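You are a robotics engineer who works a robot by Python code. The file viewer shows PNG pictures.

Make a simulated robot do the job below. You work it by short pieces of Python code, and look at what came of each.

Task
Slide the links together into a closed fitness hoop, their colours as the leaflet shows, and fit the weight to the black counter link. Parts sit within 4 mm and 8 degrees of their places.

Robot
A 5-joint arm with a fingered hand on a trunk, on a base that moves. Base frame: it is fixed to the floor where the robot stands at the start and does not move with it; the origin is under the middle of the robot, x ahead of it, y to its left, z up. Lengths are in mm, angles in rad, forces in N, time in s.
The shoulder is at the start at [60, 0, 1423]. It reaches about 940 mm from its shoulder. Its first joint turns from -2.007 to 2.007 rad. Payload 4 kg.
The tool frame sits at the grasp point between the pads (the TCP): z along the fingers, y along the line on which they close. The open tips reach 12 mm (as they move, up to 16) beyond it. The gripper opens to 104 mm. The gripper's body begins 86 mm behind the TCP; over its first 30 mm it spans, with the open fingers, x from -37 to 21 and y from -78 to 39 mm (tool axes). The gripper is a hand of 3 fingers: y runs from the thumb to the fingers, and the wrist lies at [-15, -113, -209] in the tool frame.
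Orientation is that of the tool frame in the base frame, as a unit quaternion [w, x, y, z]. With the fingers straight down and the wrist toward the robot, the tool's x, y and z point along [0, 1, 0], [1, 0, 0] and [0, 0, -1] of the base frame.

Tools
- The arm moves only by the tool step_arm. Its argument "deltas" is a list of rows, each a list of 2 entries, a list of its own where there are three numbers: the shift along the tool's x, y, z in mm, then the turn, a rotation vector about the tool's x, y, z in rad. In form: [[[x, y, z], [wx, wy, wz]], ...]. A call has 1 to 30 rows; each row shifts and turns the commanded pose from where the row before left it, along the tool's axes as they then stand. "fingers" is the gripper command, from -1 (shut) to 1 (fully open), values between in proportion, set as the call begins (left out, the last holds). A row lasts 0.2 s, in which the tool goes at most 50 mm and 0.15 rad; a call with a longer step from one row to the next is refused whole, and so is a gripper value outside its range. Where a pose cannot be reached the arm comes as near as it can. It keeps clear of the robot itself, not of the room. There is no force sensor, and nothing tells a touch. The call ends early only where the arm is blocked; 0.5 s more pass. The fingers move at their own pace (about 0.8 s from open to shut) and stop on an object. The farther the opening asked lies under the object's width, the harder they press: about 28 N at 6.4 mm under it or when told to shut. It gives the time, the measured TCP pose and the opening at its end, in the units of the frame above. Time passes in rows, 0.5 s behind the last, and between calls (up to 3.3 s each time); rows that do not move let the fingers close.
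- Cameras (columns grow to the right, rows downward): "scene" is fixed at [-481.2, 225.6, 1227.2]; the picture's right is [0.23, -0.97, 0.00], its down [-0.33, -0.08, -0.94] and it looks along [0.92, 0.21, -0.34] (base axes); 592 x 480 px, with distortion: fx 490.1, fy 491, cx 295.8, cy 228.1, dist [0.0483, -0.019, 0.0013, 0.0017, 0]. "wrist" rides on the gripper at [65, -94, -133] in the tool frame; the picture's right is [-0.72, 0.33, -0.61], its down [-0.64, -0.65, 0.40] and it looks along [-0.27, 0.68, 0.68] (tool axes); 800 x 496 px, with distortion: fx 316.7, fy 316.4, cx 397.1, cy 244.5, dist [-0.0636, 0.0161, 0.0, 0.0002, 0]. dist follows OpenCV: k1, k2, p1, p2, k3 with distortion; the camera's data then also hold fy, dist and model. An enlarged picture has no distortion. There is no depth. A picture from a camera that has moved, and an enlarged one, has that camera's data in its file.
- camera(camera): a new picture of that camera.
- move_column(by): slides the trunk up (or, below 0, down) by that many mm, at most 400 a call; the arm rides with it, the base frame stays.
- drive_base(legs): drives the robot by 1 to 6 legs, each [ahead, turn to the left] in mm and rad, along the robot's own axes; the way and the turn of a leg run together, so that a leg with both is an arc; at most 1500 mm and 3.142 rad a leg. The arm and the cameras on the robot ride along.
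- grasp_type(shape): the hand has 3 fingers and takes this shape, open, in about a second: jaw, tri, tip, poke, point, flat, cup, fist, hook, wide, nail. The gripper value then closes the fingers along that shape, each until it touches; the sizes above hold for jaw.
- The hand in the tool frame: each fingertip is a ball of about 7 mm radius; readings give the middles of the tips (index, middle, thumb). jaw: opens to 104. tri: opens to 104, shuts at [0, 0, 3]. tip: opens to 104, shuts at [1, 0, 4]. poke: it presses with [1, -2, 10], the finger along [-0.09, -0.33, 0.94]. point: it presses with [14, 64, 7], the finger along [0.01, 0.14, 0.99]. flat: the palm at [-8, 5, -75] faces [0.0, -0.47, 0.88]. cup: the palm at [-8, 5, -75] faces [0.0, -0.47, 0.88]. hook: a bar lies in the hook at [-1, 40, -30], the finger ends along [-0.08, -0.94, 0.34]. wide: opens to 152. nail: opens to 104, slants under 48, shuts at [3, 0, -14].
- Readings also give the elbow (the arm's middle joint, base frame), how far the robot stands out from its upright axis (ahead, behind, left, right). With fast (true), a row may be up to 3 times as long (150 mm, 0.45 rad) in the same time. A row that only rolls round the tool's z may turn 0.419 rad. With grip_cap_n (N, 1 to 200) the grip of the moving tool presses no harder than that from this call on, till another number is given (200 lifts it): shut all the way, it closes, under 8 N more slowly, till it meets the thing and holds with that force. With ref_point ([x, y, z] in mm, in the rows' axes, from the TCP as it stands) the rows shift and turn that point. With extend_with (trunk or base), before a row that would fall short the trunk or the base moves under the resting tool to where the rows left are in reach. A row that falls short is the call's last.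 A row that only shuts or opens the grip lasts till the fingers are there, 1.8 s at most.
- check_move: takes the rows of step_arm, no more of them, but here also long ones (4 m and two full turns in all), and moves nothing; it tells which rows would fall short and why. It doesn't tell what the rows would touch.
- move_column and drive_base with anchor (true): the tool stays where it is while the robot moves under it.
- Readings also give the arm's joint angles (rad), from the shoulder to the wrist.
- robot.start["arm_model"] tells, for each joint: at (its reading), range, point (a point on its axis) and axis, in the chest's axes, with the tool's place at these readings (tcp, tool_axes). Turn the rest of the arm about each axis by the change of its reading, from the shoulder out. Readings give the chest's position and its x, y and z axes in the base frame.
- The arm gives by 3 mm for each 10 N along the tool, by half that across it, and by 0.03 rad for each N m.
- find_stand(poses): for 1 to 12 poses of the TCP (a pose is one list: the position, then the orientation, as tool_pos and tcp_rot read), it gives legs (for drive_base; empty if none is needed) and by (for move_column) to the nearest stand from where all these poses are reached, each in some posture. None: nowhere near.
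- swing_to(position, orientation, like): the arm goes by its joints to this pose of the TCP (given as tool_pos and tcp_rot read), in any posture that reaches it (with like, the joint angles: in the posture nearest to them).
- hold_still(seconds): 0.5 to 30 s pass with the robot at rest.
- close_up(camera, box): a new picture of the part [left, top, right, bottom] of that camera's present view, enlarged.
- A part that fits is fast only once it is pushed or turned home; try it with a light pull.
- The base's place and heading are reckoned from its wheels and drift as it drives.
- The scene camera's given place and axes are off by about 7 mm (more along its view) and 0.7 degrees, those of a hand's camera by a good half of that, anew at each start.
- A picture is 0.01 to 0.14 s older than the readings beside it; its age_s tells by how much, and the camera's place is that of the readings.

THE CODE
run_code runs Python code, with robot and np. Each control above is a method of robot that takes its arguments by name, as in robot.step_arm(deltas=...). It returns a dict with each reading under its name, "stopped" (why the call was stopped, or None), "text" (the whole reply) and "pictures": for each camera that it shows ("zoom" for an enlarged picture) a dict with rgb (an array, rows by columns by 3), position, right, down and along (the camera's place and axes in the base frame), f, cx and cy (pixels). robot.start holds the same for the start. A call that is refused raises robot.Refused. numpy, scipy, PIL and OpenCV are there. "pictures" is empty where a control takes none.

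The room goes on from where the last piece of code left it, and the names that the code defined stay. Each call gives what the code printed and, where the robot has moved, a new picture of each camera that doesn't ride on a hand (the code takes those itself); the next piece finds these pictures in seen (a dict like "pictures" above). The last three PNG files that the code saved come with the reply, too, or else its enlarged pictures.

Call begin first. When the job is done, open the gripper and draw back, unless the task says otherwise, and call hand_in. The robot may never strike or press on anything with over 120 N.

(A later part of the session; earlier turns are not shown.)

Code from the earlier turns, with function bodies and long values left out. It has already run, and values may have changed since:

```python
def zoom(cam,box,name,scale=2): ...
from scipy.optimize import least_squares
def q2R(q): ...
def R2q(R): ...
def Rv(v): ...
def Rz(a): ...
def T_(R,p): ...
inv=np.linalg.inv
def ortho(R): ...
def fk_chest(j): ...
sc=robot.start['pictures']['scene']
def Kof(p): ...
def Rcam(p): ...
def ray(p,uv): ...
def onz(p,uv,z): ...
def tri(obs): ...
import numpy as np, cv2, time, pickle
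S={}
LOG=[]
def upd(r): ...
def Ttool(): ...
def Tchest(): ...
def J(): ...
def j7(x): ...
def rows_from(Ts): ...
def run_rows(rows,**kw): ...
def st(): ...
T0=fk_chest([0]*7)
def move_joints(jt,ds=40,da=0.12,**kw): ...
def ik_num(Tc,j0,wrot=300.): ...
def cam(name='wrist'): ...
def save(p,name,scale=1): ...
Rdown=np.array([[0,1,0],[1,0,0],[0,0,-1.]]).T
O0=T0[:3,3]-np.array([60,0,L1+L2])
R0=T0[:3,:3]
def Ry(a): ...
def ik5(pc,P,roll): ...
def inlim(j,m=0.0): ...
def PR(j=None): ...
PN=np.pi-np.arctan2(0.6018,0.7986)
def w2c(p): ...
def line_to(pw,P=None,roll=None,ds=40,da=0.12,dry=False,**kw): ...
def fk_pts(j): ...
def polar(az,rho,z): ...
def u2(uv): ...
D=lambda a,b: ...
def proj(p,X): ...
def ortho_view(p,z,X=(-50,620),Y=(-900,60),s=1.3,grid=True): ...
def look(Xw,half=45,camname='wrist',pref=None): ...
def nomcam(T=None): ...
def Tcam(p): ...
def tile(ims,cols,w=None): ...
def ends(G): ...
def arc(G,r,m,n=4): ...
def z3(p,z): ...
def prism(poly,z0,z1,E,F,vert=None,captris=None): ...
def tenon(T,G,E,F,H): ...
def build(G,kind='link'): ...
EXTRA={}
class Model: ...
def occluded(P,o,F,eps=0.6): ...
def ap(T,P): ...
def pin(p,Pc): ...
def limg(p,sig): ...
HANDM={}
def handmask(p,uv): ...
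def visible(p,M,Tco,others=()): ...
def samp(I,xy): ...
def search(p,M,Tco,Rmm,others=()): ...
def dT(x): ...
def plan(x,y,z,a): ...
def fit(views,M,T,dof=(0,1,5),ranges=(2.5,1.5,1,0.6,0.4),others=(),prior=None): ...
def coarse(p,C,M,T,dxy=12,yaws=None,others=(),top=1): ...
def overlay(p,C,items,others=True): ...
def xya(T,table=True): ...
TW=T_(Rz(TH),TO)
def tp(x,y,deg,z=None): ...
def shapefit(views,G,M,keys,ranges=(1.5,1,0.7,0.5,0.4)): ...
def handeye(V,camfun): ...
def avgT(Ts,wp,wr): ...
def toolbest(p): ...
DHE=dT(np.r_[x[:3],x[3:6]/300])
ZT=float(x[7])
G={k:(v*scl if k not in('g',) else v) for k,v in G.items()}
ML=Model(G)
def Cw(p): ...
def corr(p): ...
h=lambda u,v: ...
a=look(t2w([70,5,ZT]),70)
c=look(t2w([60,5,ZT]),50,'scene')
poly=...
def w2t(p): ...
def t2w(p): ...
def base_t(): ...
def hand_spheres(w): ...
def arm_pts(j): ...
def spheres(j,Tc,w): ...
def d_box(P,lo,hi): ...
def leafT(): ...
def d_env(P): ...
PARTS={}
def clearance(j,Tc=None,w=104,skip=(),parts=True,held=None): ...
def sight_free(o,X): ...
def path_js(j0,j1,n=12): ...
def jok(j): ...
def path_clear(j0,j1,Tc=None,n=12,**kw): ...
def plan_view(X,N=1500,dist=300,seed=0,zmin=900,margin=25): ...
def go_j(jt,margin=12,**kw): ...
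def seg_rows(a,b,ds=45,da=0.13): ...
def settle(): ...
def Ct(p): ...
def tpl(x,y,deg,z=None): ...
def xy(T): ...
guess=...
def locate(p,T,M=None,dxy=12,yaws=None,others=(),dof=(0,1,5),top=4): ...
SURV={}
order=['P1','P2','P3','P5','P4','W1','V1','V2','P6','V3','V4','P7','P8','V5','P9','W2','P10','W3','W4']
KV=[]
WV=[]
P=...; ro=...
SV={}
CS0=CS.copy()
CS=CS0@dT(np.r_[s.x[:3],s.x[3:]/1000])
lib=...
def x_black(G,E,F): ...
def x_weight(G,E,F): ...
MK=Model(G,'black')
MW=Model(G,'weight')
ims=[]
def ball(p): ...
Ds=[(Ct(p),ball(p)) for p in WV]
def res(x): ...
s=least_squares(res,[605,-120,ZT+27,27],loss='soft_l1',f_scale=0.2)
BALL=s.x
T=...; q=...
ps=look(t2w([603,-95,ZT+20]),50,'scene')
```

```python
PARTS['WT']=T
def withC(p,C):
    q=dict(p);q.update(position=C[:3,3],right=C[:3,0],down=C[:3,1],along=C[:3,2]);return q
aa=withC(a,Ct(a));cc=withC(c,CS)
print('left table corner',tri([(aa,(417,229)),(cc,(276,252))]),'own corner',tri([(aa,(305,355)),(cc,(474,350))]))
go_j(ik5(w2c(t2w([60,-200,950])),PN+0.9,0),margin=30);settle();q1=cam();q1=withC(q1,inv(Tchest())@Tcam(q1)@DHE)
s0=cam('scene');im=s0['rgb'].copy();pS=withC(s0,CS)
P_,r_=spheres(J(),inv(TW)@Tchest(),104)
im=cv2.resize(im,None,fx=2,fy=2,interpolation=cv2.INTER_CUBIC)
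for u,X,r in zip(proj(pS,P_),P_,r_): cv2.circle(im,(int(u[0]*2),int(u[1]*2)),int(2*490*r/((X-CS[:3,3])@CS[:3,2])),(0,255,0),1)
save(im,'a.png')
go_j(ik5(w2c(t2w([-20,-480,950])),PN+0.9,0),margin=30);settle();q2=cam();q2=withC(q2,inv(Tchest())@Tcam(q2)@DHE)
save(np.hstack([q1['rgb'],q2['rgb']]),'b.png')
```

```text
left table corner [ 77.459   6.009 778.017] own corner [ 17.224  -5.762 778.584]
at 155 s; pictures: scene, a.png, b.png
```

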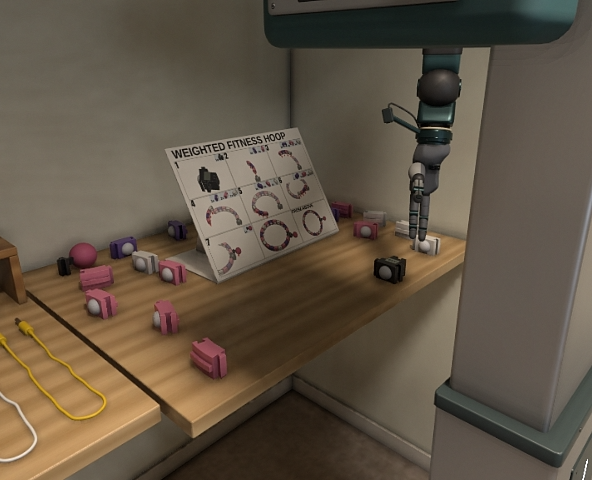

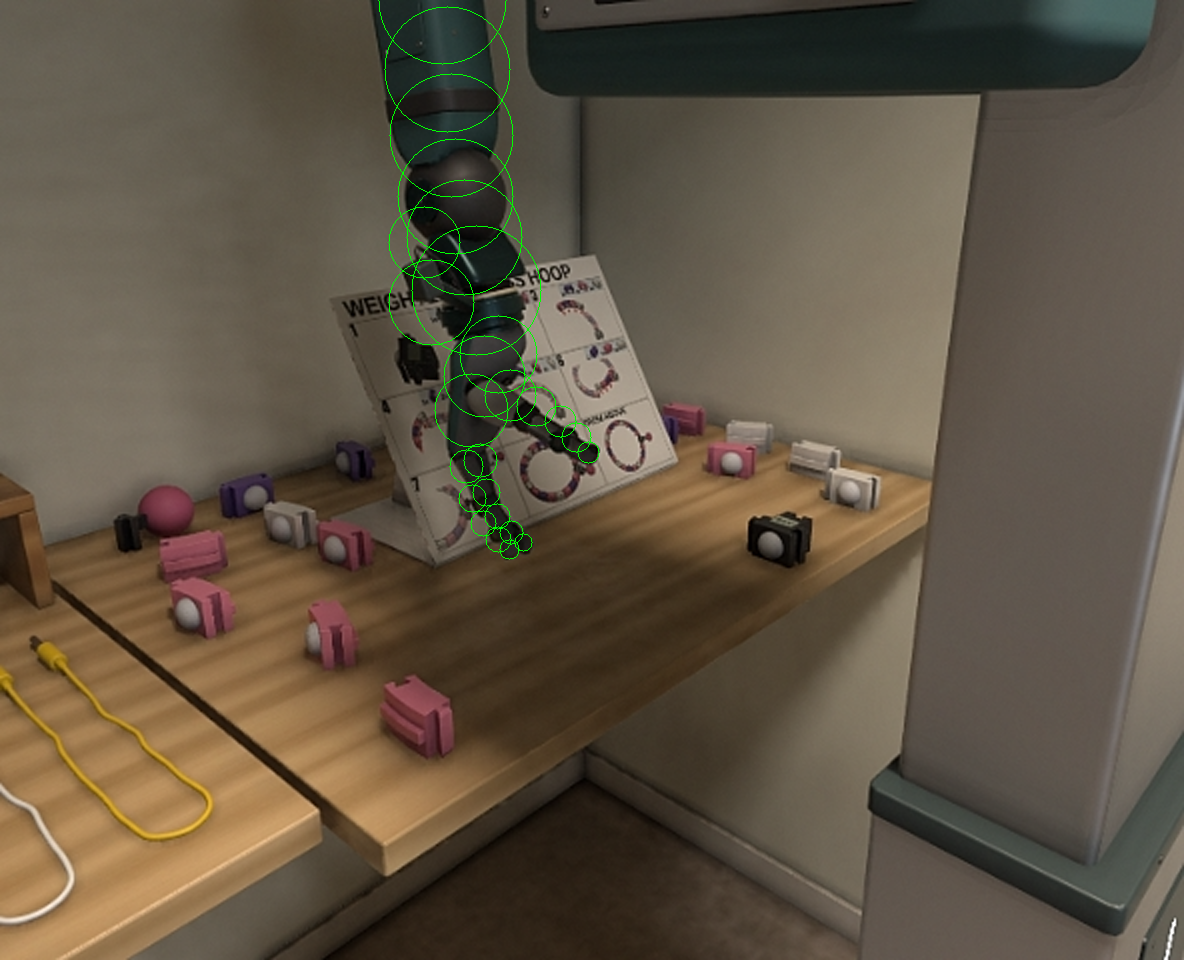

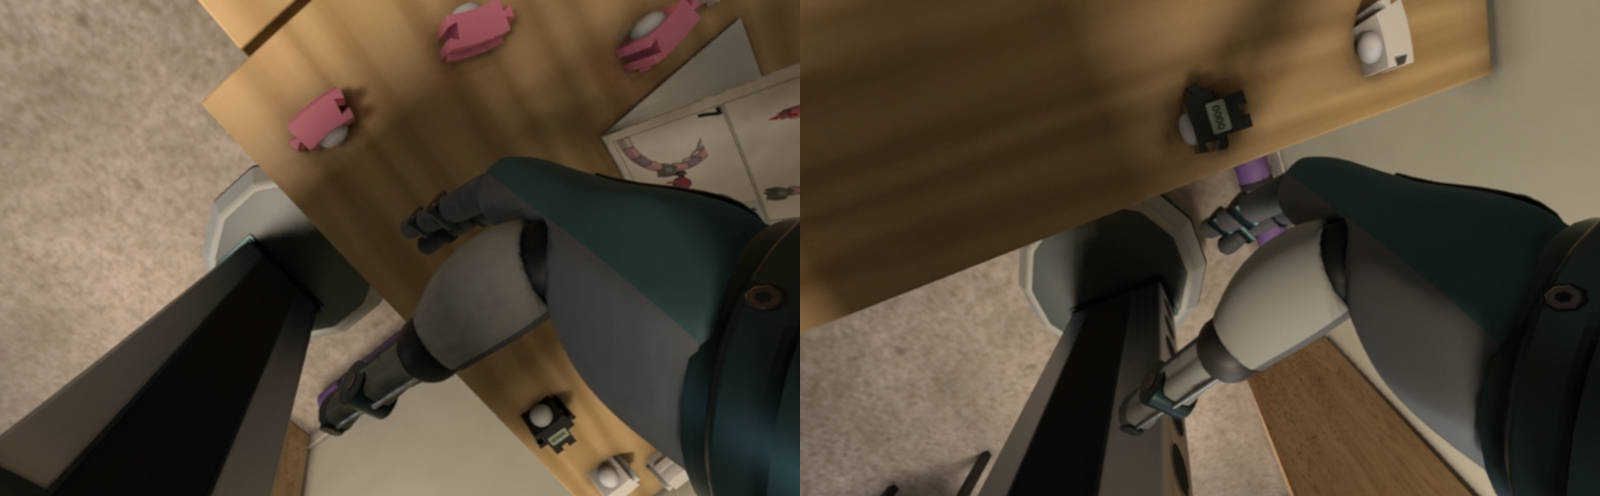

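```python
def vline(obs):
    A=np.zeros((2,2));b=np.zeros(2)
    for p,uv in obs:
        d=ray(p,uv)[0][:2];d/=np.linalg.norm(d);M=np.eye(2)-np.outer(d,d);A+=M;b+=M@np.array(p['position'])[:2]
    return np.linalg.solve(A,b)
pSc=withC(s0,inv(Tchest())@TW@CS);pS0=withC(sc,inv(T_(np.eye(3),[0,0,1423.]))@TW@CS)
print('left front',vline([(q1,(124,347)),(q2,(236,403)),(pSc,(431,470))]),'right front',vline([(q1,(298,400)),(q2,(362,310))]))
print('collar FL',tri([(pSc,(435,390)),(pS0,(492,402))]))
d=ray(pSc,[(559,455),(560,466),(264,20),(578,10)]);o=pSc['position']
print([o+v*(145-o[1])/v[1] for v in d[:2]])
print('chest FL',vline([(pSc,(264,20)),(pS0,(446.5,20))]))
print('chest bottom',tri([(pSc,(275,47)),(pS0,(455,46))]))
print(S['text'])
```

```text
left front [-47.629 121.108] right front [ -43.121 -138.384]
collar FL [ -42.455  133.305 -510.805]
[array([-156.498,  145.   , -501.384]), array([-158.684,  145.   , -511.108])]
chest FL [118.744 204.189]
chest bottom [ 117.191  192.753 -185.568]
time_s: 155.4
tool_pos: [393.6, 212.0, 953.5]
tcp_rot: [-0.315, 0.65, 0.624, -0.3]
grip_width: 103.7
shape: jaw
fingertips: [[6.7, 57.4, 3.2], [-11.1, 58.8, 3.6], [-0.1, -58.7, 2.1]]
joint angles: [1.103, 1.154, 0.0, 1.974, 0.0, 0.271, -0.009]
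elbow: [445.9, 196.0, 1524.4]
trunk travel left (down, up): [-936.0, 54.0]
robot x, y, heading: [88.8, 158.5, 1.059]
stands out: [297.0, 286.0, 326.0, 391.0]
chest position: [88.8, 158.6, 1422.9]
chest axes: [[0.4938, 0.8696, 0.0], [-0.8696, 0.4938, 0.0], [0.0, 0.0, 1.0]]
at 155 s; pictures: none, as the robot has not moved
```

```python
def fingers(w,n=1,**kw):
    return upd(robot.step_arm(deltas=[[[0,0,0],[0,0,0]]]*n,fingers=float(np.clip(w/52-1,-1,1)),**kw))
go_j(ik5(w2c(t2w([130,-330,830])),PN,0),margin=20)
FM={};ims=[];ims2=[]
for w in (104,85,70,58,48,39,26):
    fingers(w);p=cam();FM[w]=p['rgb'];print(w,S['grip_width'],S['fingertips'],w2t(S['tool_pos'])[0])
    if w in (70,39):
        ims2.append(look(np.array(S['tool_pos'])+[0,0,40],70,'scene')['rgb'][:470]);ims.append(p['rgb'])
save(np.hstack(ims),'a.png');save(np.hstack(ims2),'b.png')
print(S['text'])
```

```text
104 103.7 [[6.7, 57.4, 3.2], [-11.1, 58.8, 3.6], [-0.1, -58.7, 2.1]] [ 132.41  -329.019  824.   ]
85 86.2 [[6.5, 48.5, 3.1], [-10.8, 49.6, 3.9], [-0.1, -49.0, 4.7]] [ 132.199 -329.255  825.5  ]
70 71.1 [[5.8, 40.5, 3.7], [-10.9, 41.8, 4.1], [0.3, -42.2, 4.3]] [ 132.199 -329.255  825.4  ]
58 56.9 [[6.1, 34.4, 3.7], [-11.2, 35.1, 4.7], [-0.3, -36.3, 3.1]] [ 132.199 -329.255  825.4  ]
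48 46.8 [[5.7, 31.2, 4.1], [-10.9, 31.0, 4.3], [-0.1, -31.0, 3.3]] [ 132.199 -329.255  825.4  ]
39 38.7 [[6.2, 25.5, 3.6], [-11.8, 26.4, 4.2], [-0.4, -27.1, 2.7]] [ 132.199 -329.255  825.4  ]
26 24.5 [[6.0, 17.4, 2.8], [-10.9, 19.3, 3.6], [0.3, -18.0, 2.1]] [ 132.199 -329.255  825.4  ]
time_s: 166.4
tool_pos: [336.5, 421.7, 825.4]
tcp_rot: [-0.002, 0.416, 0.91, 0.001]
grip_width: 24.5
shape: jaw
fingertips: [[6.0, 17.4, 2.8], [-10.9, 19.3, 3.6], [0.3, -18.0, 2.1]]
joint angles: [0.335, 1.648, 0.0, 2.021, 0.0, -1.173, 0.007]
elbow: [371.4, 431.9, 1360.4]
joints allow a turn about the tool's z of: [0.0, 0.0]
trunk travel left (down, up): [-936.0, 54.0]
robot x, y, heading: [88.8, 158.5, 1.059]
stands out: [457.0, 286.0, 326.0, 326.0]
chest position: [88.8, 158.6, 1422.9]
chest axes: [[0.4938, 0.8696, 0.0], [-0.8696, 0.4938, 0.0], [0.0, 0.0, 1.0]]
at 166 s; pictures: scene, a.png, b.png
```

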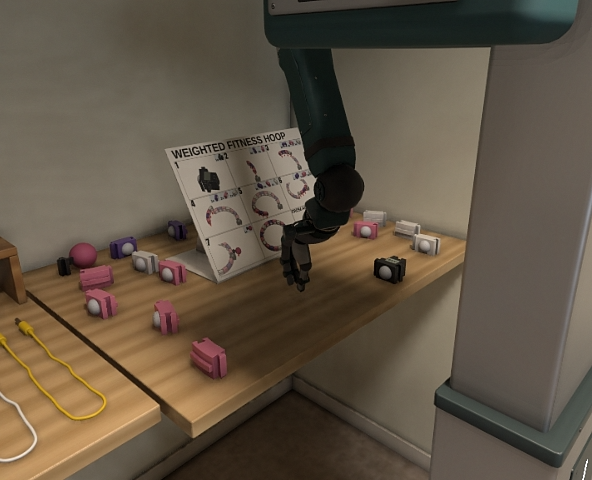

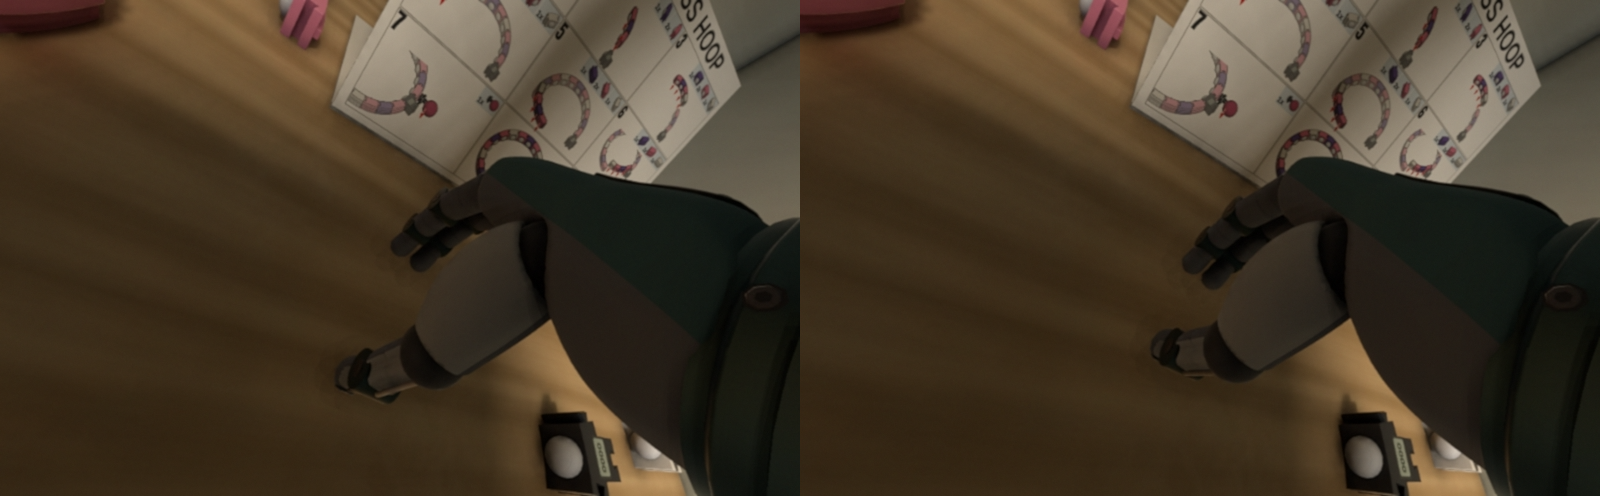

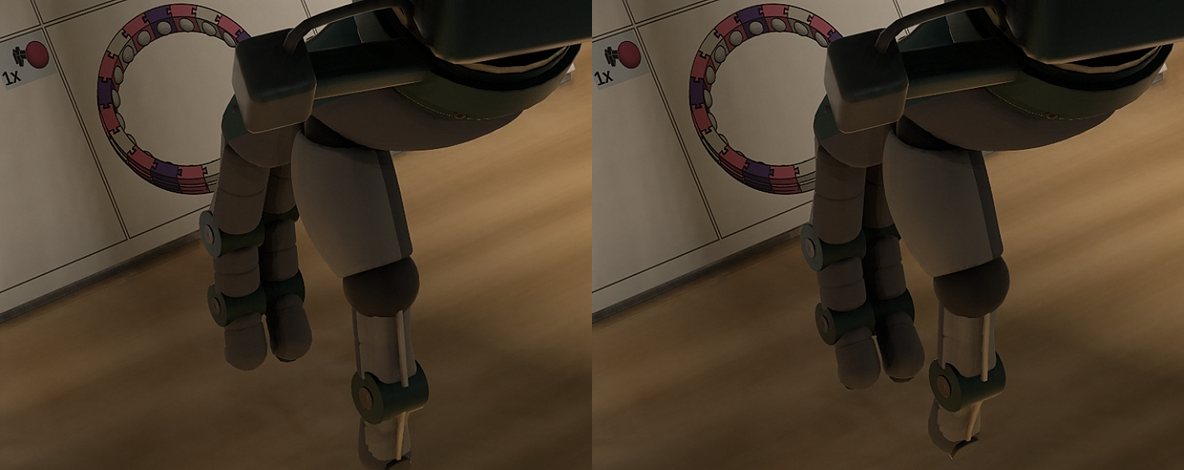

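```python
palm=np.zeros((496,800),np.uint8);cv2.fillPoly(palm,[(poly[[4,5,6,7,8,9,10,11,12,13,14,15,16,17,18,19,30,31,32,33,34]]).round().astype(np.int32)],255)
MS={}
for w,im in FM.items():
    a_=cv2.GaussianBlur(im.astype(np.float32),(0,0),1);m=((a_[...,0]<1.95*a_[...,2])|(a_[...,0]<1.22*a_[...,1])|(a_[...,0]<30)).astype(np.uint8)*255
    roi=np.zeros_like(m);cv2.fillPoly(roi,[np.array([(300,300),(400,190),(490,168),(540,230),(540,330),(420,440),(300,450)])],255)
    m=cv2.morphologyEx(m&roi,cv2.MORPH_CLOSE,np.ones((5,5),np.uint8));m=cv2.morphologyEx(m,cv2.MORPH_OPEN,np.ones((3,3),np.uint8))|palm
    cs=cv2.findContours(m,cv2.RETR_EXTERNAL,cv2.CHAIN_APPROX_NONE)[0];m=np.zeros_like(m);cv2.drawContours(m,[max(cs,key=len)],-1,255,-1)
    MS[w]=m;HANDM[w]=cv2.dilate(m,np.ones((5,5),np.uint8))
vis=[]
for w in FM:
    im=(255*(FM[w]/255.)**.6).astype(np.uint8);cv2.drawContours(im,cv2.findContours(HANDM[w],cv2.RETR_EXTERNAL,cv2.CHAIN_APPROX_NONE)[0],-1,(0,255,0),1);vis.append(im[150:460,290:590])
save(tile(vis,4),'a.png')
lib=r'''
def fingers(w,n=1,**kw):
    return upd(robot.step_arm(deltas=[[[0,0,0],[0,0,0]]]*n,fingers=float(np.clip(w/52-1,-1,1)),**kw))
def wlook(Xt,half=42):
    p=look(t2w(Xt),half);p['hand']=min(FM,key=lambda w:abs(w-S['grip_width']));return p
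def Tt():
    return inv(TW)@avgT([Ttool(),Tchest()@fk_chest(J())],(.6,.4),(.35,.65))
def Tcb(b,zc=None): return plan(b[0],b[1],S['chest position'][2] if zc is None else zc,np.radians(b[2]))
def wrap(a): return (a+180)%360-180
def base_margin(b):
    x,y,h=b;c,s=np.cos(np.radians(h)),np.sin(np.radians(h))
    col=max(x+px*c-py*s for px,py in ((-38,145),(-38,-145),(-200,145),(-200,-145)))
    m=[19-col, (y+735)-288, x+640, 420-y]
    return min(m)
def drive_plan(b0,b1,margin=12):
    b0=np.array(b0,float);b1=np.array(b1,float);u=lambda h:np.array([np.cos(np.radians(h)),np.sin(np.radians(h))])
    m0=min(margin,base_margin(b0)-1,base_margin(b1)-1);best=None
    def turn_ok(p,h0,h1): return all(base_margin([p[0],p[1],h])>m0 for h in np.linspace(h0,h1,7))
    for d1 in [0,-30,-60,-100,-140,-190,-250,-320,30,70,120]:
        pa=b0[:2]+d1*u(b0[2])
        if base_margin([*pa,b0[2]])<=m0: continue
        for d2 in [0,-30,-60,-100,-140,-190,-250,-320,30,70,120]:
            pb=b1[:2]+d2*u(b1[2])
            if base_margin([*pb,b1[2]])<=m0: continue
            v=pb-pa;L=np.linalg.norm(v)
            for sg in (1,-1):
                h=np.degrees(np.arctan2(sg*v[1],sg*v[0])) if L>1.0 else b0[2]
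                if abs(h)>100: continue
                cost=abs(d1)+abs(d2)+L+3*(abs(h-b0[2])+abs(b1[2]-h))+40*((d1!=0)+(d2!=0))
                if best is not None and cost>=best[0]: continue
                if turn_ok(pa,b0[2],h) and turn_ok(pb,h,b1[2]):
                    best=(cost,[b0,np.r_[pa,b0[2]],np.r_[pa,h],np.r_[pb,h],np.r_[pb,b1[2]],b1],[[d1,0],[0,h-b0[2]],[sg*L if L>1 else 0,0],[0,b1[2]-h],[-d2,0]])
    return best
def drive_legs(legs):
    legs=[[float(a),float(np.radians(t))] for a,t in legs if abs(a)>0.8 or abs(t)>0.15]
    if legs:
        r=upd(robot.drive_base(legs=legs))
        if r['stopped'] or 'bump' in r['text']: print('DRIVE',r['stopped'],r['text']);raise RuntimeError('drive stopped')
def drive_to(b1,held=None,tol=14,verbose=True,armm=25,skip=()):
    for it in range(3):
        b0=base_t();d=np.array(b1)-b0
        if np.hypot(*d[:2])<(tol if it else 3) and abs(d[2])<2: break
        pl=drive_plan(b0,b1)
        if pl is None: raise RuntimeError('no drive plan')
        W=pl[1]
        cl=min(clearance(J(),Tcb(a+(b-a)*s),w=S['grip_width'],held=held,skip=skip) for a,b in zip(W[:-1],W[1:]) for s in np.linspace(0,1,7))
        if cl[0]<armm: raise RuntimeError('arm not clear on the drive %s'%(cl,))
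        legs=pl[2]
        drive_legs(legs[:3])
        # last turn and approach from the newest reading
        b=base_t();v=np.array(b1[:2])-b[:2];L=np.linalg.norm(v)
        if abs(legs[4][0])>1:
            sg=np.sign(legs[4][0]);h=np.degrees(np.arctan2(sg*v[1],sg*v[0]));h=b1[2]+np.clip(wrap(h-b1[2]),-3,3)
            L=v@[np.cos(np.radians(h)),np.sin(np.radians(h))]
            drive_legs([[0,h-b[2]]]);b=base_t()
            if base_margin([b[0]+L*np.cos(np.radians(b[2])),b[1]+L*np.sin(np.radians(b[2])),b[2]])<5: L*=0.85
            drive_legs([[L,0]])
        else: drive_legs([[0,b1[2]-b[2]]])
    if verbose: print('base',base_t(),'asked',np.array(b1),'margin %.0f'%base_margin(base_t()))
WRIST=inv(T0)[:3,:3]@(T0[:3,3]-O0)+inv(T0)[:3,3];AXT=R0.T@np.array([0,0,1.])
def grasp_T(yaw,phi=0,c=(0,0,22),tilt=0):
    """tool pose in the part's frame: closing line (thumb to fingers) at yaw, leaned by phi about it; c: middle between the tips"""
    R=Rz(np.radians(yaw))@Rv([0,np.radians(tilt),0])@Rdown@Ry(np.radians(phi))
    return T_(R,np.array(c,float)-R@np.array([-1.3,0,3.3]))
def pr_of(T,flip):
    """pitch sum, roll and azimuth of the arm's plane that give the tool pose T"""
    a=T[:3,:3]@AXT;az=np.arctan2(a[1],a[0])+(np.pi if flip else 0);P=np.arccos(a[2]);P=2*np.pi-P if flip else P
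    Rr=(Rz(az)@Ry(P)).T@T[:3,:3]@R0.T
    return P,np.arctan2(Rr[1,0],Rr[0,0]),az
def stands(T,flip,zc=None,w=60,lift=70,skip=(),cmin=3,held=None,heads=np.arange(-90,91,10),ss=None,mb=14):
    zc=S['chest position'][2] if zc is None else zc
    P,ro,az=pr_of(T,flip);Wp=ap(T,WRIST[None])[0];u=np.array([np.cos(az),np.sin(az)]);out=[]
    if abs(ro)>2.97: return out
    for s in (np.arange(60,690,15) if ss is None else ss):
        Sh=Wp[:2]-s*u
        if Sh[0]>105 or Sh[1]<-500: continue
        cl=None
        for h in heads:
            b=np.r_[Sh-60*np.array([np.cos(np.radians(h)),np.sin(np.radians(h))]),h]
            if abs(wrap(np.degrees(az)-h))>88 or base_margin(b)<mb: continue
            Tc=Tcb(b,zc);pc=ap(inv(Tc),T[None,:3,3])[0];j=ik5(pc,P,ro);j2=ik5(pc+[0,0,lift],P,ro)
            if not(jok(j) and jok(j2) and j[3]>0.45 and abs(wrap(np.degrees(-j[0]-az)+h))<1): continue
            if cl is None: cl=min(clearance(j,Tc,w=w,skip=skip+('table',)),clearance(j2,Tc,w=w,skip=skip+('table',)))
            if cl[0]<cmin: break
            out.append(dict(b=b,j=j,s=s,cl=cl,P=P,ro=ro,flip=flip,az=np.degrees(az)))
    return out
def j_for(pos,P,ro): return ik5(w2c(t2w(pos)),P,ro)
def j_part(X,Tg,P,ro):
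    """joints that put the origin of a held part (tool pose Tg in its frame) at X"""
    pos=np.array(X,float);Tc=inv(TW)@Tchest()
    for it in range(8):
        j=j_for(pos,P,ro)
        if j is None: return None
        pos=pos+np.array(X)-(Tc@arm_pts(j)[3]@inv(Tg))[:3,3]
    return j
def creep(pos,P,ro,ds=20,n=3,tol=0.7,**kw):
    """straight move of the TCP to a table point, with corrections"""
    for it in range(n):
        e=np.array(pos)-Tt()[:3,3];P0,r0=PR()
        if it and np.abs(e).max()<tol and abs(P-P0)<0.006 and abs(ro-r0)<0.006: break
        nudge(e,P-P0,ro-r0,ds=ds,**kw)
    return np.array(pos)-Tt()[:3,3]
def nudge(e,dP=0,dr=0,ds=20,pad=1,**kw):
    j0=J();P0,r0=PR();p0=arm_pts(j0)[3][:3,3];ec=(inv(Tchest())@TW)[:3,:3]@np.array(e,float)
    j1=ik5(p0+ec,P0+dP,r0+dr)
    if not inlim(j1): raise RuntimeError('nudge out of range %s'%j1)
    r=run_rows(seg_rows(j0,j1,ds=ds,da=0.1)+[[[0,0,0],[0,0,0]]]*pad,**kw)
    for l in r['text'].split('\n'):
        if 'out of reach' in l or 'block' in l: print('!!',l)
    return r
'''
open('lib7.py','w').write(lib); exec(lib)
print(WRIST,AXT)
for yaw in (180,0):
  for flip in (0,1):
    for phi in (0,10,-10):
        T=PARTS['P1']@grasp_T(yaw,phi);ss=stands(T,flip,skip=('P1',));print(yaw,flip,phi,np.array(pr_of(T,flip)),len(ss),[(x['b'],x['s']) for x in ss[:1]+ss[-1:]])
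```

```text
[ -14.91  -113.476 -209.23 ] [0.    0.602 0.799]
180 0 0 [ 2.496  0.    -1.623] 0 []
180 0 10 [ 2.476  0.285 -1.397] 76 [(array([-20.185, 106.105, -20.   ]), np.int64(60)), (array([-78.313, 395.832,   0.   ]), np.int64(375))]
180 0 -10 [ 2.476 -0.285 -1.85 ] 0 []
180 1 0 [ 3.787 -3.141  1.518] 0 []
180 1 10 [ 3.807 -2.856  1.745] 0 []
180 1 -10 [3.807 2.857 1.292] 84 [(array([ 27.235, -92.756,   0.   ]), np.int64(120)), (array([ -71.012, -428.412,  -10.   ]), np.int64(480))]
0 0 0 [2.496 0.    1.518] 12 [(array([  35.306, -263.432,    0.   ]), np.int64(60)), (array([  26.638, -428.204,    0.   ]), np.int64(225))]
0 0 10 [2.476 0.285 1.745] 0 []
0 0 -10 [ 2.476 -0.285  1.292] 52 [(array([ -14.218, -248.821,  -10.   ]), np.int64(60)), (array([ -64.709, -432.277,    0.   ]), np.int64(240))]
0 1 0 [ 3.787 -3.141  4.66 ] 0 []
0 1 10 [ 3.807 -2.856  4.886] 44 [(array([ 41.362, -13.389,   0.   ]), np.int64(195)), (array([-20.935, 341.18 ,   0.   ]), np.int64(555))]
0 1 -10 [3.807 2.857 4.433] 0 []
at 166 s; pictures: a.png
```

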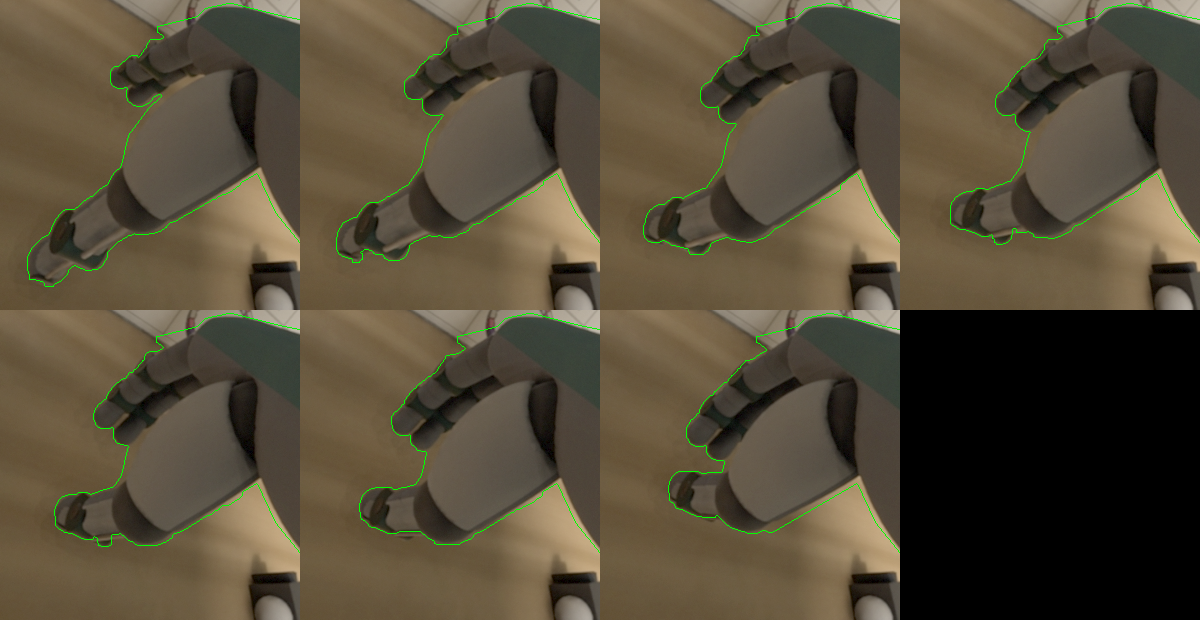

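```python
lib=r'''
from scipy.optimize import brentq
def shoulder_t(): return ap(inv(TW)@Tchest(),np.array([[60,0,0.]]))[0]
def solve_phi(Tp,yaw,c,flip,Sh=None,tilt=0,lim=50):
    Sh=shoulder_t() if Sh is None else Sh
    def f(phi):
        T=Tp@grasp_T(yaw,phi,c,tilt);az=pr_of(T,flip)[2];v=ap(T,WRIST[None])[0][:2]-Sh[:2]
        return np.cos(az)*v[1]-np.sin(az)*v[0]
    return brentq(f,-lim,lim)
def model(n): return MK if n=='K' else MW if n=='WT' else ML
def near(n,T=None,d=110):
    T=PARTS[n] if T is None else T
    return [(model(k),t) for k,t in PARTS.items() if k!=n and np.linalg.norm(t[:2,3]-T[:2,3])<d]
SHOW=[]
def show(p,items,label=''):
    im=overlay(p,Ct(p) if p['cam']=='wrist' else CS,items)
    if im.shape[1]!=800: im=cv2.resize(im[55:425],(800,499))
    im=cv2.resize(im,(800,499));cv2.putText(im,label,(10,40),0,1.2,(255,255,255),2);SHOW.append(im)
def flush(name='a.png',cols=2,w=None):
    if SHOW: save(tile(SHOW,min(cols,len(SHOW)),w),name)
    SHOW.clear()
def measure(n,dxy=12,dyaw=6,half=None,sh=True,T=None):
    T=PARTS[n] if T is None else T
    p=wlook(T[:3,3]+[0,0,20],half or 36+dxy*0.7)
    T2,q=locate(p,T,model(n),dxy=dxy,yaws=np.radians(np.arange(-dyaw,dyaw+.1,3)),others=near(n,T),top=3)
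    if sh: show(p,[(model(n),T2)],n)
    return T2,q,p
def anchor(Tmeas,Tknown,yaw=True):
    global TW
    D=Tmeas@inv(Tknown) if yaw else T_(np.eye(3),Tmeas[:3,3]-Tknown[:3,3]);TW=TW@D
def carry(P=None,ro=None,rho=230,z=930,az=None,**kw):
    P0,r0=PR();P=P0 if P is None else P;ro=r0 if ro is None else ro
    az=np.clip(-J()[0],-0.6,0.6) if az is None else az
    go_j(ik5([60+rho*np.cos(az),rho*np.sin(az),z-S['chest position'][2]],P,ro),**kw)
'''
open('lib8.py','w').write(lib); exec(lib)
fingers(70);carry(PN+0.6,0,rho=150,z=950,az=0)
t0=time.time()
drive_to([-70,-400,0]);print(time.time()-t0)
c=(-1.5,0,20);phi=solve_phi(PARTS['P1'],180,c,1);T=PARTS['P1']@grasp_T(180,phi,c);P,ro,az=pr_of(T,1);print(phi,P,ro,az)
go_j(j_for(T[:3,3]+[0,0,60],P,ro));settle()
T2,q,p=measure('P1');print(xy(T2),xy(PARTS['P1']),q);flush();print(time.time()-t0)
```

```text
DRIVE stopped in leg 1: the robot was blocked (the scanner: something stands in the base's way); the commanded pose is now the measured one time_s: 179.7
tool_pos: [416.4, 380.7, 950.9]
tcp_rot: [-0.106, 0.344, 0.891, -0.275]
grip_width: 69.4
shape: jaw
fingertips: [[6.5, 42.3, 4.6], [-11.7, 41.4, 4.6], [-1.5, -43.1, 3.1]]
joint angles: [0.084, 1.208, 0.0, 2.491, 0.0, -0.602, 0.014]
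elbow: [550.6, 505.0, 1506.2]
trunk travel left (down, up): [-936.0, 54.0]
robot x, y, heading: [293.6, 205.5, 0.928]
stands out: [462.0, 286.0, 326.0, 326.0]
chest position: [294.4, 210.1, 1422.2]
chest axes: [[0.5965, 0.8026, 0.0], [-0.8026, 0.5965, -0.0001], [0.0, 0.0001, 1.0]]
stopped in leg 1: the robot was blocked (the scanner: something stands in the base's way); the commanded pose is now the measured one
Traceback (most recent call last):
  File "code29", line 39, in <module>
    drive_to([-70,-400,0]);print(time.time()-t0)
    ~~~~~~~~^^^^^^^^^^^^^^
RuntimeError: drive stopped
at 180 s; pictures: scene
```

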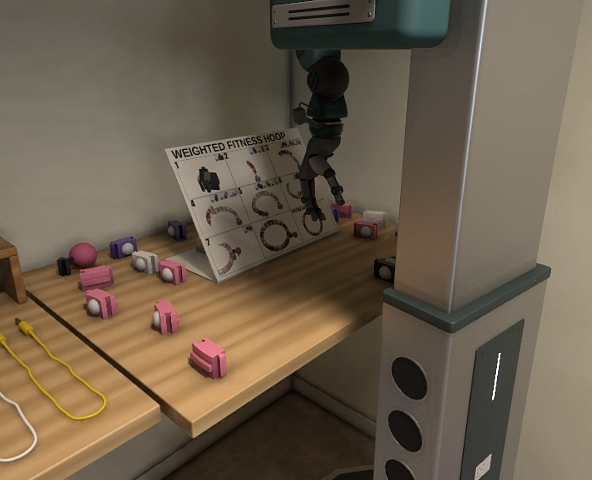

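```python
print(base_t(),base_margin(base_t()))
go_j(j_for([-40,-620,950],PN+0.9,0),margin=30);settle();q1=cam();q1=withC(q1,inv(TW)@Tcam(q1)@DHE)
save(q1,'a.png',1.5);print(S['text'])
```

```text
[ -72.462 -397.524   -6.92 ] 49.4757015072409
time_s: 184.1
tool_pos: [504.7, 128.7, 950.3]
tcp_rot: [-0.395, 0.819, 0.375, -0.182]
grip_width: 69.4
shape: jaw
fingertips: [[6.5, 42.3, 4.6], [-11.7, 41.4, 4.6], [-1.5, -43.1, 3.1]]
joint angles: [1.637, 1.157, 0.0, 2.136, 0.0, 0.101, 0.005]
elbow: [578.9, 48.3, 1523.3]
trunk travel left (down, up): [-936.0, 54.0]
robot x, y, heading: [293.6, 205.5, 0.928]
stands out: [286.0, 286.0, 326.0, 395.0]
chest position: [294.5, 210.1, 1422.2]
chest axes: [[0.5964, 0.8027, 0.0], [-0.8027, 0.5964, 0.0], [0.0, 0.0, 1.0]]
at 184 s; pictures: scene, a.png
```

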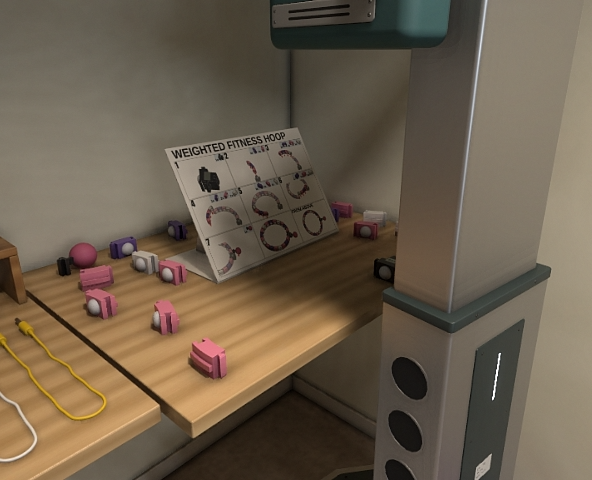

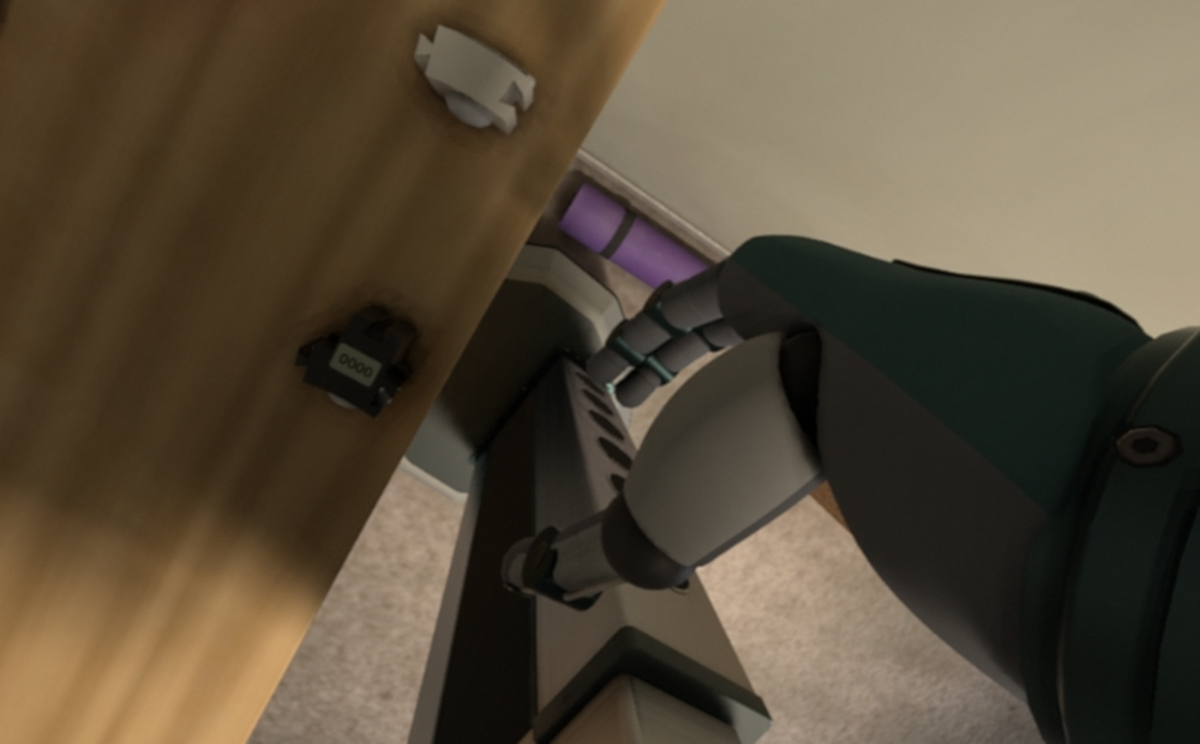

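```python
print('mat',onz(q1,[(560/1.5,226/1.5),(655/1.5,285/1.5)],50))
def base_margin(b):
    x,y,h=b;c,s=np.cos(np.radians(h)),np.sin(np.radians(h))
    col=max(x+px*c-py*s for px,py in ((-38,145),(-38,-145),(-200,145),(-200,-145)))
    return min([19-col, y+392, x+640, 420-y])
t0=time.time()
c=(-1.5,0,20);phi=solve_phi(PARTS['P1'],180,c,1);T=PARTS['P1']@grasp_T(180,phi,c);P,ro,az=pr_of(T,1);print(phi,P,ro,az)
carry(PN+0.9,0,rho=250,z=960,az=0)
go_j(j_for(T[:3,3]+[0,0,60],P,ro));settle()
T2,q,p=measure('P1');print(xy(T2),xy(PARTS['P1']),q);flush();print(time.time()-t0)
```

```text
mat [[ -26.92  -726.313   50.   ]
 [-274.594 -730.535   50.   ]]
-11.768347658100694 3.8147417081915664 2.8085680167102427 1.2539076512558613
[ 90.472 -87.83  781.295  86.932] [ 90.842 -89.479 781.295  86.981] {'q': 0.82, 'rms': 0.108, 'n': 331}
17.873592138290405
at 193 s; pictures: scene, a.png
```

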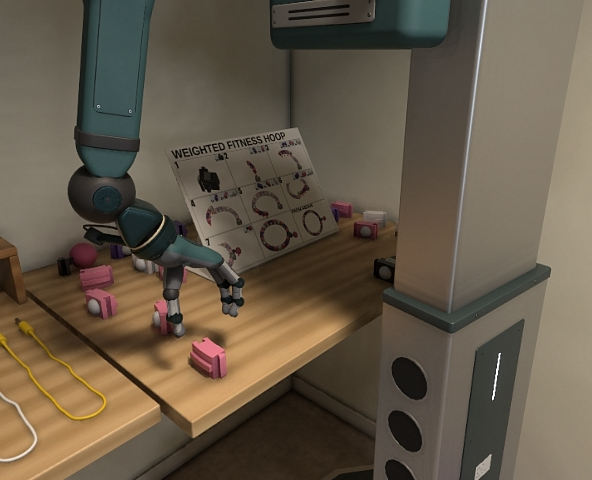

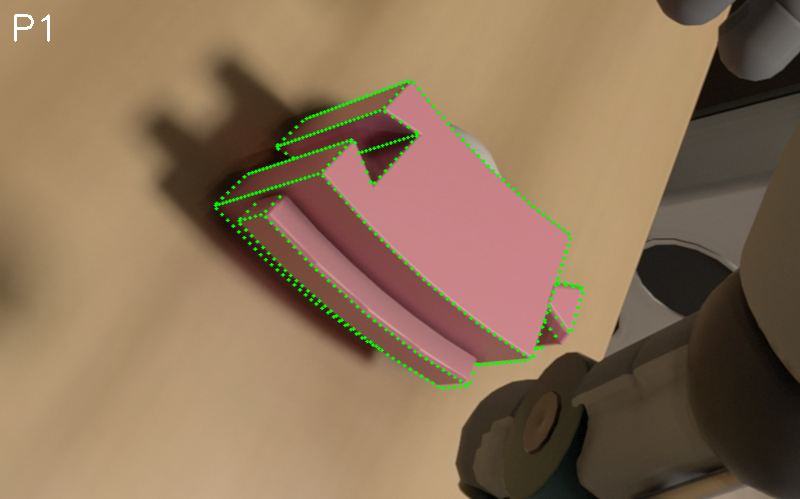

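```python
anchor(T2,PARTS['P1'])
c=(-1,0,19);phi=solve_phi(PARTS['P1'],180,c,1);T=PARTS['P1']@grasp_T(180,phi,c);P,ro,az=pr_of(T,1)
fingers(58)
print(creep(T[:3,3]+[0,0,35],P,ro));print(creep(T[:3,3],P,ro,ds=12))
T2,q,p=measure('P1',dxy=4,dyaw=0);print(xy(T2),q,'tool in link',(inv(T2)@Tt())[:3,3],(inv(PARTS['P1'])@T)[:3,3])
s1_=look(t2w(T[:3,3]+[0,0,10]),50,'scene')
fingers(0,grip_cap_n=15);settle();print(S['grip_width'],S['fingertips'])
T3,q,p=measure('P1',dxy=5,dyaw=6);T3,q=fit([(p,Ct(p))],ML,T3,dof=range(6));print(xy(T3),T3[:3,2],q)
s2_=look(t2w(T[:3,3]+[0,0,10]),50,'scene')
print(ap(inv(T3)@Tt(),np.array(S['fingertips'])))
flush();save(np.hstack([s1_['rgb'][:470],s2_['rgb'][:470]]),'b.png',1.3)
```

```text
[-0.962  0.24  -0.551]
[0.722 0.292 0.233]
[ 93.893 -90.074 781.295  86.919] {'q': 0.03, 'rms': 0.085, 'n': 9} tool in link [-0.899  1.848 21.74 ] [-1.    -1.935 21.973]
0.0 [[3.2, 4.5, 4.3], [-10.7, 2.6, 3.1], [-1.7, -2.9, 1.7]]
[ 87.532 -84.929 779.624  89.831] [ 0.007 -0.005  1.   ] {'q': 0.09, 'rms': 0.112, 'n': 28}
[[-10.495  -6.447  18.677]
 [ -7.874   6.848  22.501]
 [ -2.852  -2.524  22.101]]
at 202 s; pictures: scene, a.png, b.png
```

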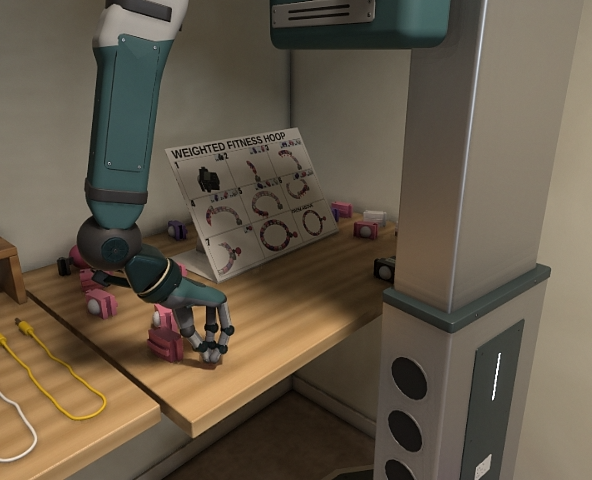

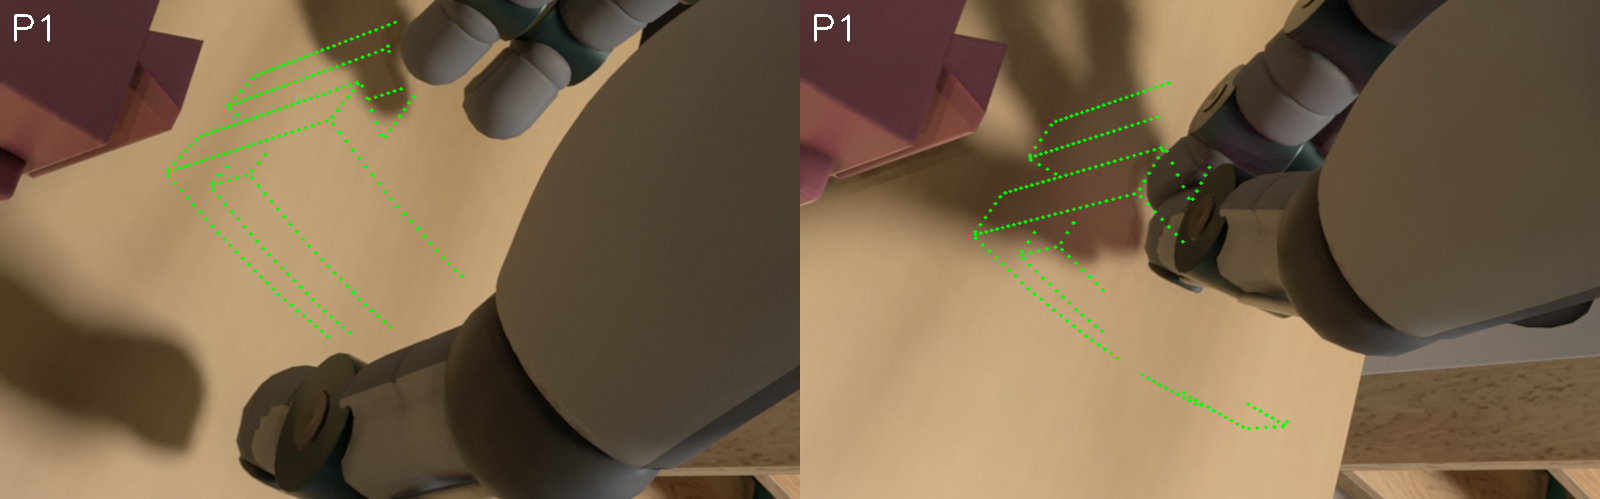

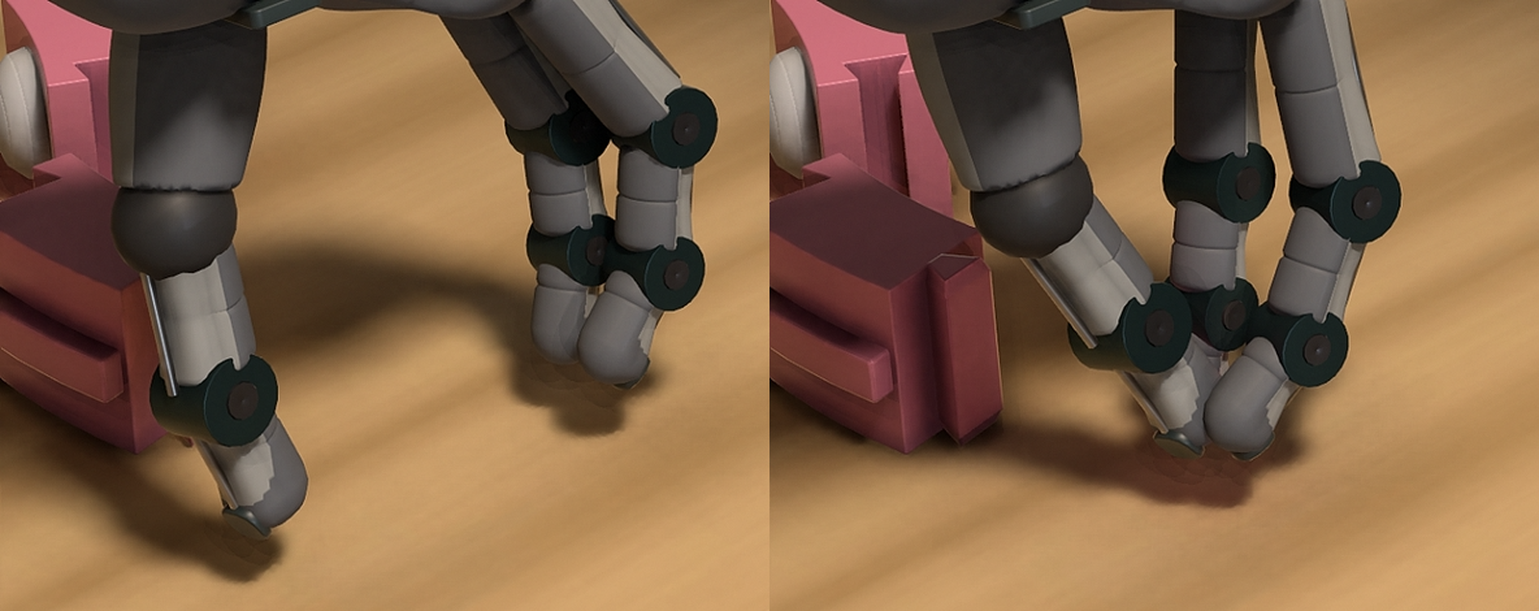

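```python
for l in LOG[-12:]:
    extra=[x for x in l['text'].split('\n') if not x.split(':')[0] in ('time_s','tool_pos','tcp_rot','grip_width','shape','fingertips','joint angles','elbow','trunk travel left (down, up)','robot x, y, heading','stands out','chest position','chest axes')]
    print(l['time_s'],w2t(l['tool_pos'])[0],l['joint angles'],l['grip_width'],l['chest position'][2],extra)
print(T[:3,3])
```

```text
188.4 [ 235.482 -437.221  960.7  ] [0.063, 1.122, 0.0, 2.065, 0.0, 0.211, -0.002] 69.4 1422.2 ["joints allow a turn about the tool's z of: [0.0, 0.0]"]
192.3 [ 89.717 -89.872 866.4  ] [-1.384, 1.487, 0.0, 1.449, 0.0, 0.881, 2.826] 69.4 1422.3 ["joints allow a turn about the tool's z of: [0.0, 0.0]"]
192.8 [ 91.057 -89.797 866.5  ] [-1.381, 1.485, 0.0, 1.45, 0.0, 0.878, 2.819] 69.4 1422.2 []
193.7 [ 91.057 -89.797 866.5  ] [-1.381, 1.485, 0.0, 1.45, 0.0, 0.878, 2.819] 55.7 1422.2 ["joints allow a turn about the tool's z of: [0.0, 0.0]"]
194.4 [ 93.178 -93.307 838.1  ] [-1.375, 1.573, 0.0, 1.367, 0.0, 0.876, 2.813] 57.3 1422.3 ["joints allow a turn about the tool's z of: [0.0, 0.0]"]
195.2 [ 91.206 -90.058 838.2  ] [-1.381, 1.571, 0.0, 1.363, 0.0, 0.881, 2.819] 57.3 1422.2 ["joints allow a turn about the tool's z of: [0.0, 0.0]"]
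195.8 [ 93.327 -91.149 838.9  ] [-1.374, 1.566, 0.0, 1.368, 0.0, 0.876, 2.808] 57.3 1422.2 ["joints allow a turn about the tool's z of: [0.0, 0.0]"]
196.7 [ 92.682 -90.02  801.8  ] [-1.377, 1.688, 0.0, 1.227, 0.0, 0.901, 2.81] 57.3 1422.3 ["joints allow a turn about the tool's z of: [0.0, 0.0]"]
197.2 [ 94.158 -89.983 803.9  ] [-1.375, 1.681, 0.0, 1.232, 0.0, 0.899, 2.81] 57.3 1422.2 ["joints allow a turn about the tool's z of: [0.0, 0.0]"]
197.8 [ 92.049 -90.727 803.1  ] [-1.381, 1.681, 0.0, 1.234, 0.0, 0.902, 2.819] 57.3 1422.2 ["joints allow a turn about the tool's z of: [0.0, 0.0]"]
200.7 [ 92.186 -90.765 803.1  ] [-1.381, 1.681, 0.0, 1.234, 0.0, 0.902, 2.819] 0.0 1422.2 ["joints allow a turn about the tool's z of: [0.0, 0.0]"]
201.2 [ 92.099 -90.814 803.1  ] [-1.381, 1.681, 0.0, 1.234, 0.0, 0.902, 2.819] 0.0 1422.2 []
[ 92.721 -90.58  803.267]
at 202 s; pictures: none, as the robot has not moved
```

```python
nudge([0,0,90]);fingers(104);settle()
p=wlook([150,-60,ZT+20],70);T2,q=locate(p,tpl(150,-65,87),dxy=35,yaws=np.radians(np.arange(-30,31,3)));print(xy(T2),q);show(p,[(ML,T2),(ML,PARTS['P2'])]);flush()
PARTS['P1']=T2
def scheck(names,dxy=8):
    for k in names:
        p=look(t2w(PARTS[k][:3,3]+[0,0,20]),45,'scene',pref=withC(sc,TW@CS));T,q=locate(p,PARTS[k],model(k),dxy=dxy,yaws=np.radians([-3,0,3]),others=near(k),top=2);print(k,xy(T)-xy(PARTS[k]),q)
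carry(PN+0.9,2.0,rho=200,z=1000,az=0)
scheck(['P1','P2','P3','P4','P5','W1','V1','WT'])
```

```text
[172.915 -67.384 781.295  93.547] {'q': 0.7, 'rms': 0.128, 'n': 228}
P1 [ 0.193  1.061  0.    -0.153] {'q': 0.84, 'rms': 0.134, 'n': 337}
P2 [ 0.042  0.581  0.    -0.032] {'q': 0.82, 'rms': 0.115, 'n': 230}
P3 [ 0.648 -0.586  0.     0.069] {'q': 0.75, 'rms': 0.085, 'n': 280}
P4 [-0.9   -0.057  0.     0.089] {'q': 0.7, 'rms': 0.091, 'n': 243}
P5 [ 0.665 -1.216  0.     0.018] {'q': 0.75, 'rms': 0.092, 'n': 272}
W1 [ 0.124 -1.521  0.    -0.109] {'q': 0.72, 'rms': 0.099, 'n': 252}
V1 [-0.833 -0.979  0.    -0.426] {'q': 0.65, 'rms': 0.122, 'n': 210}
WT [ 0.924 -2.884  0.    -3.164] {'q': 0.57, 'rms': 0.122, 'n': 141}
at 221 s; pictures: scene, a.png
```

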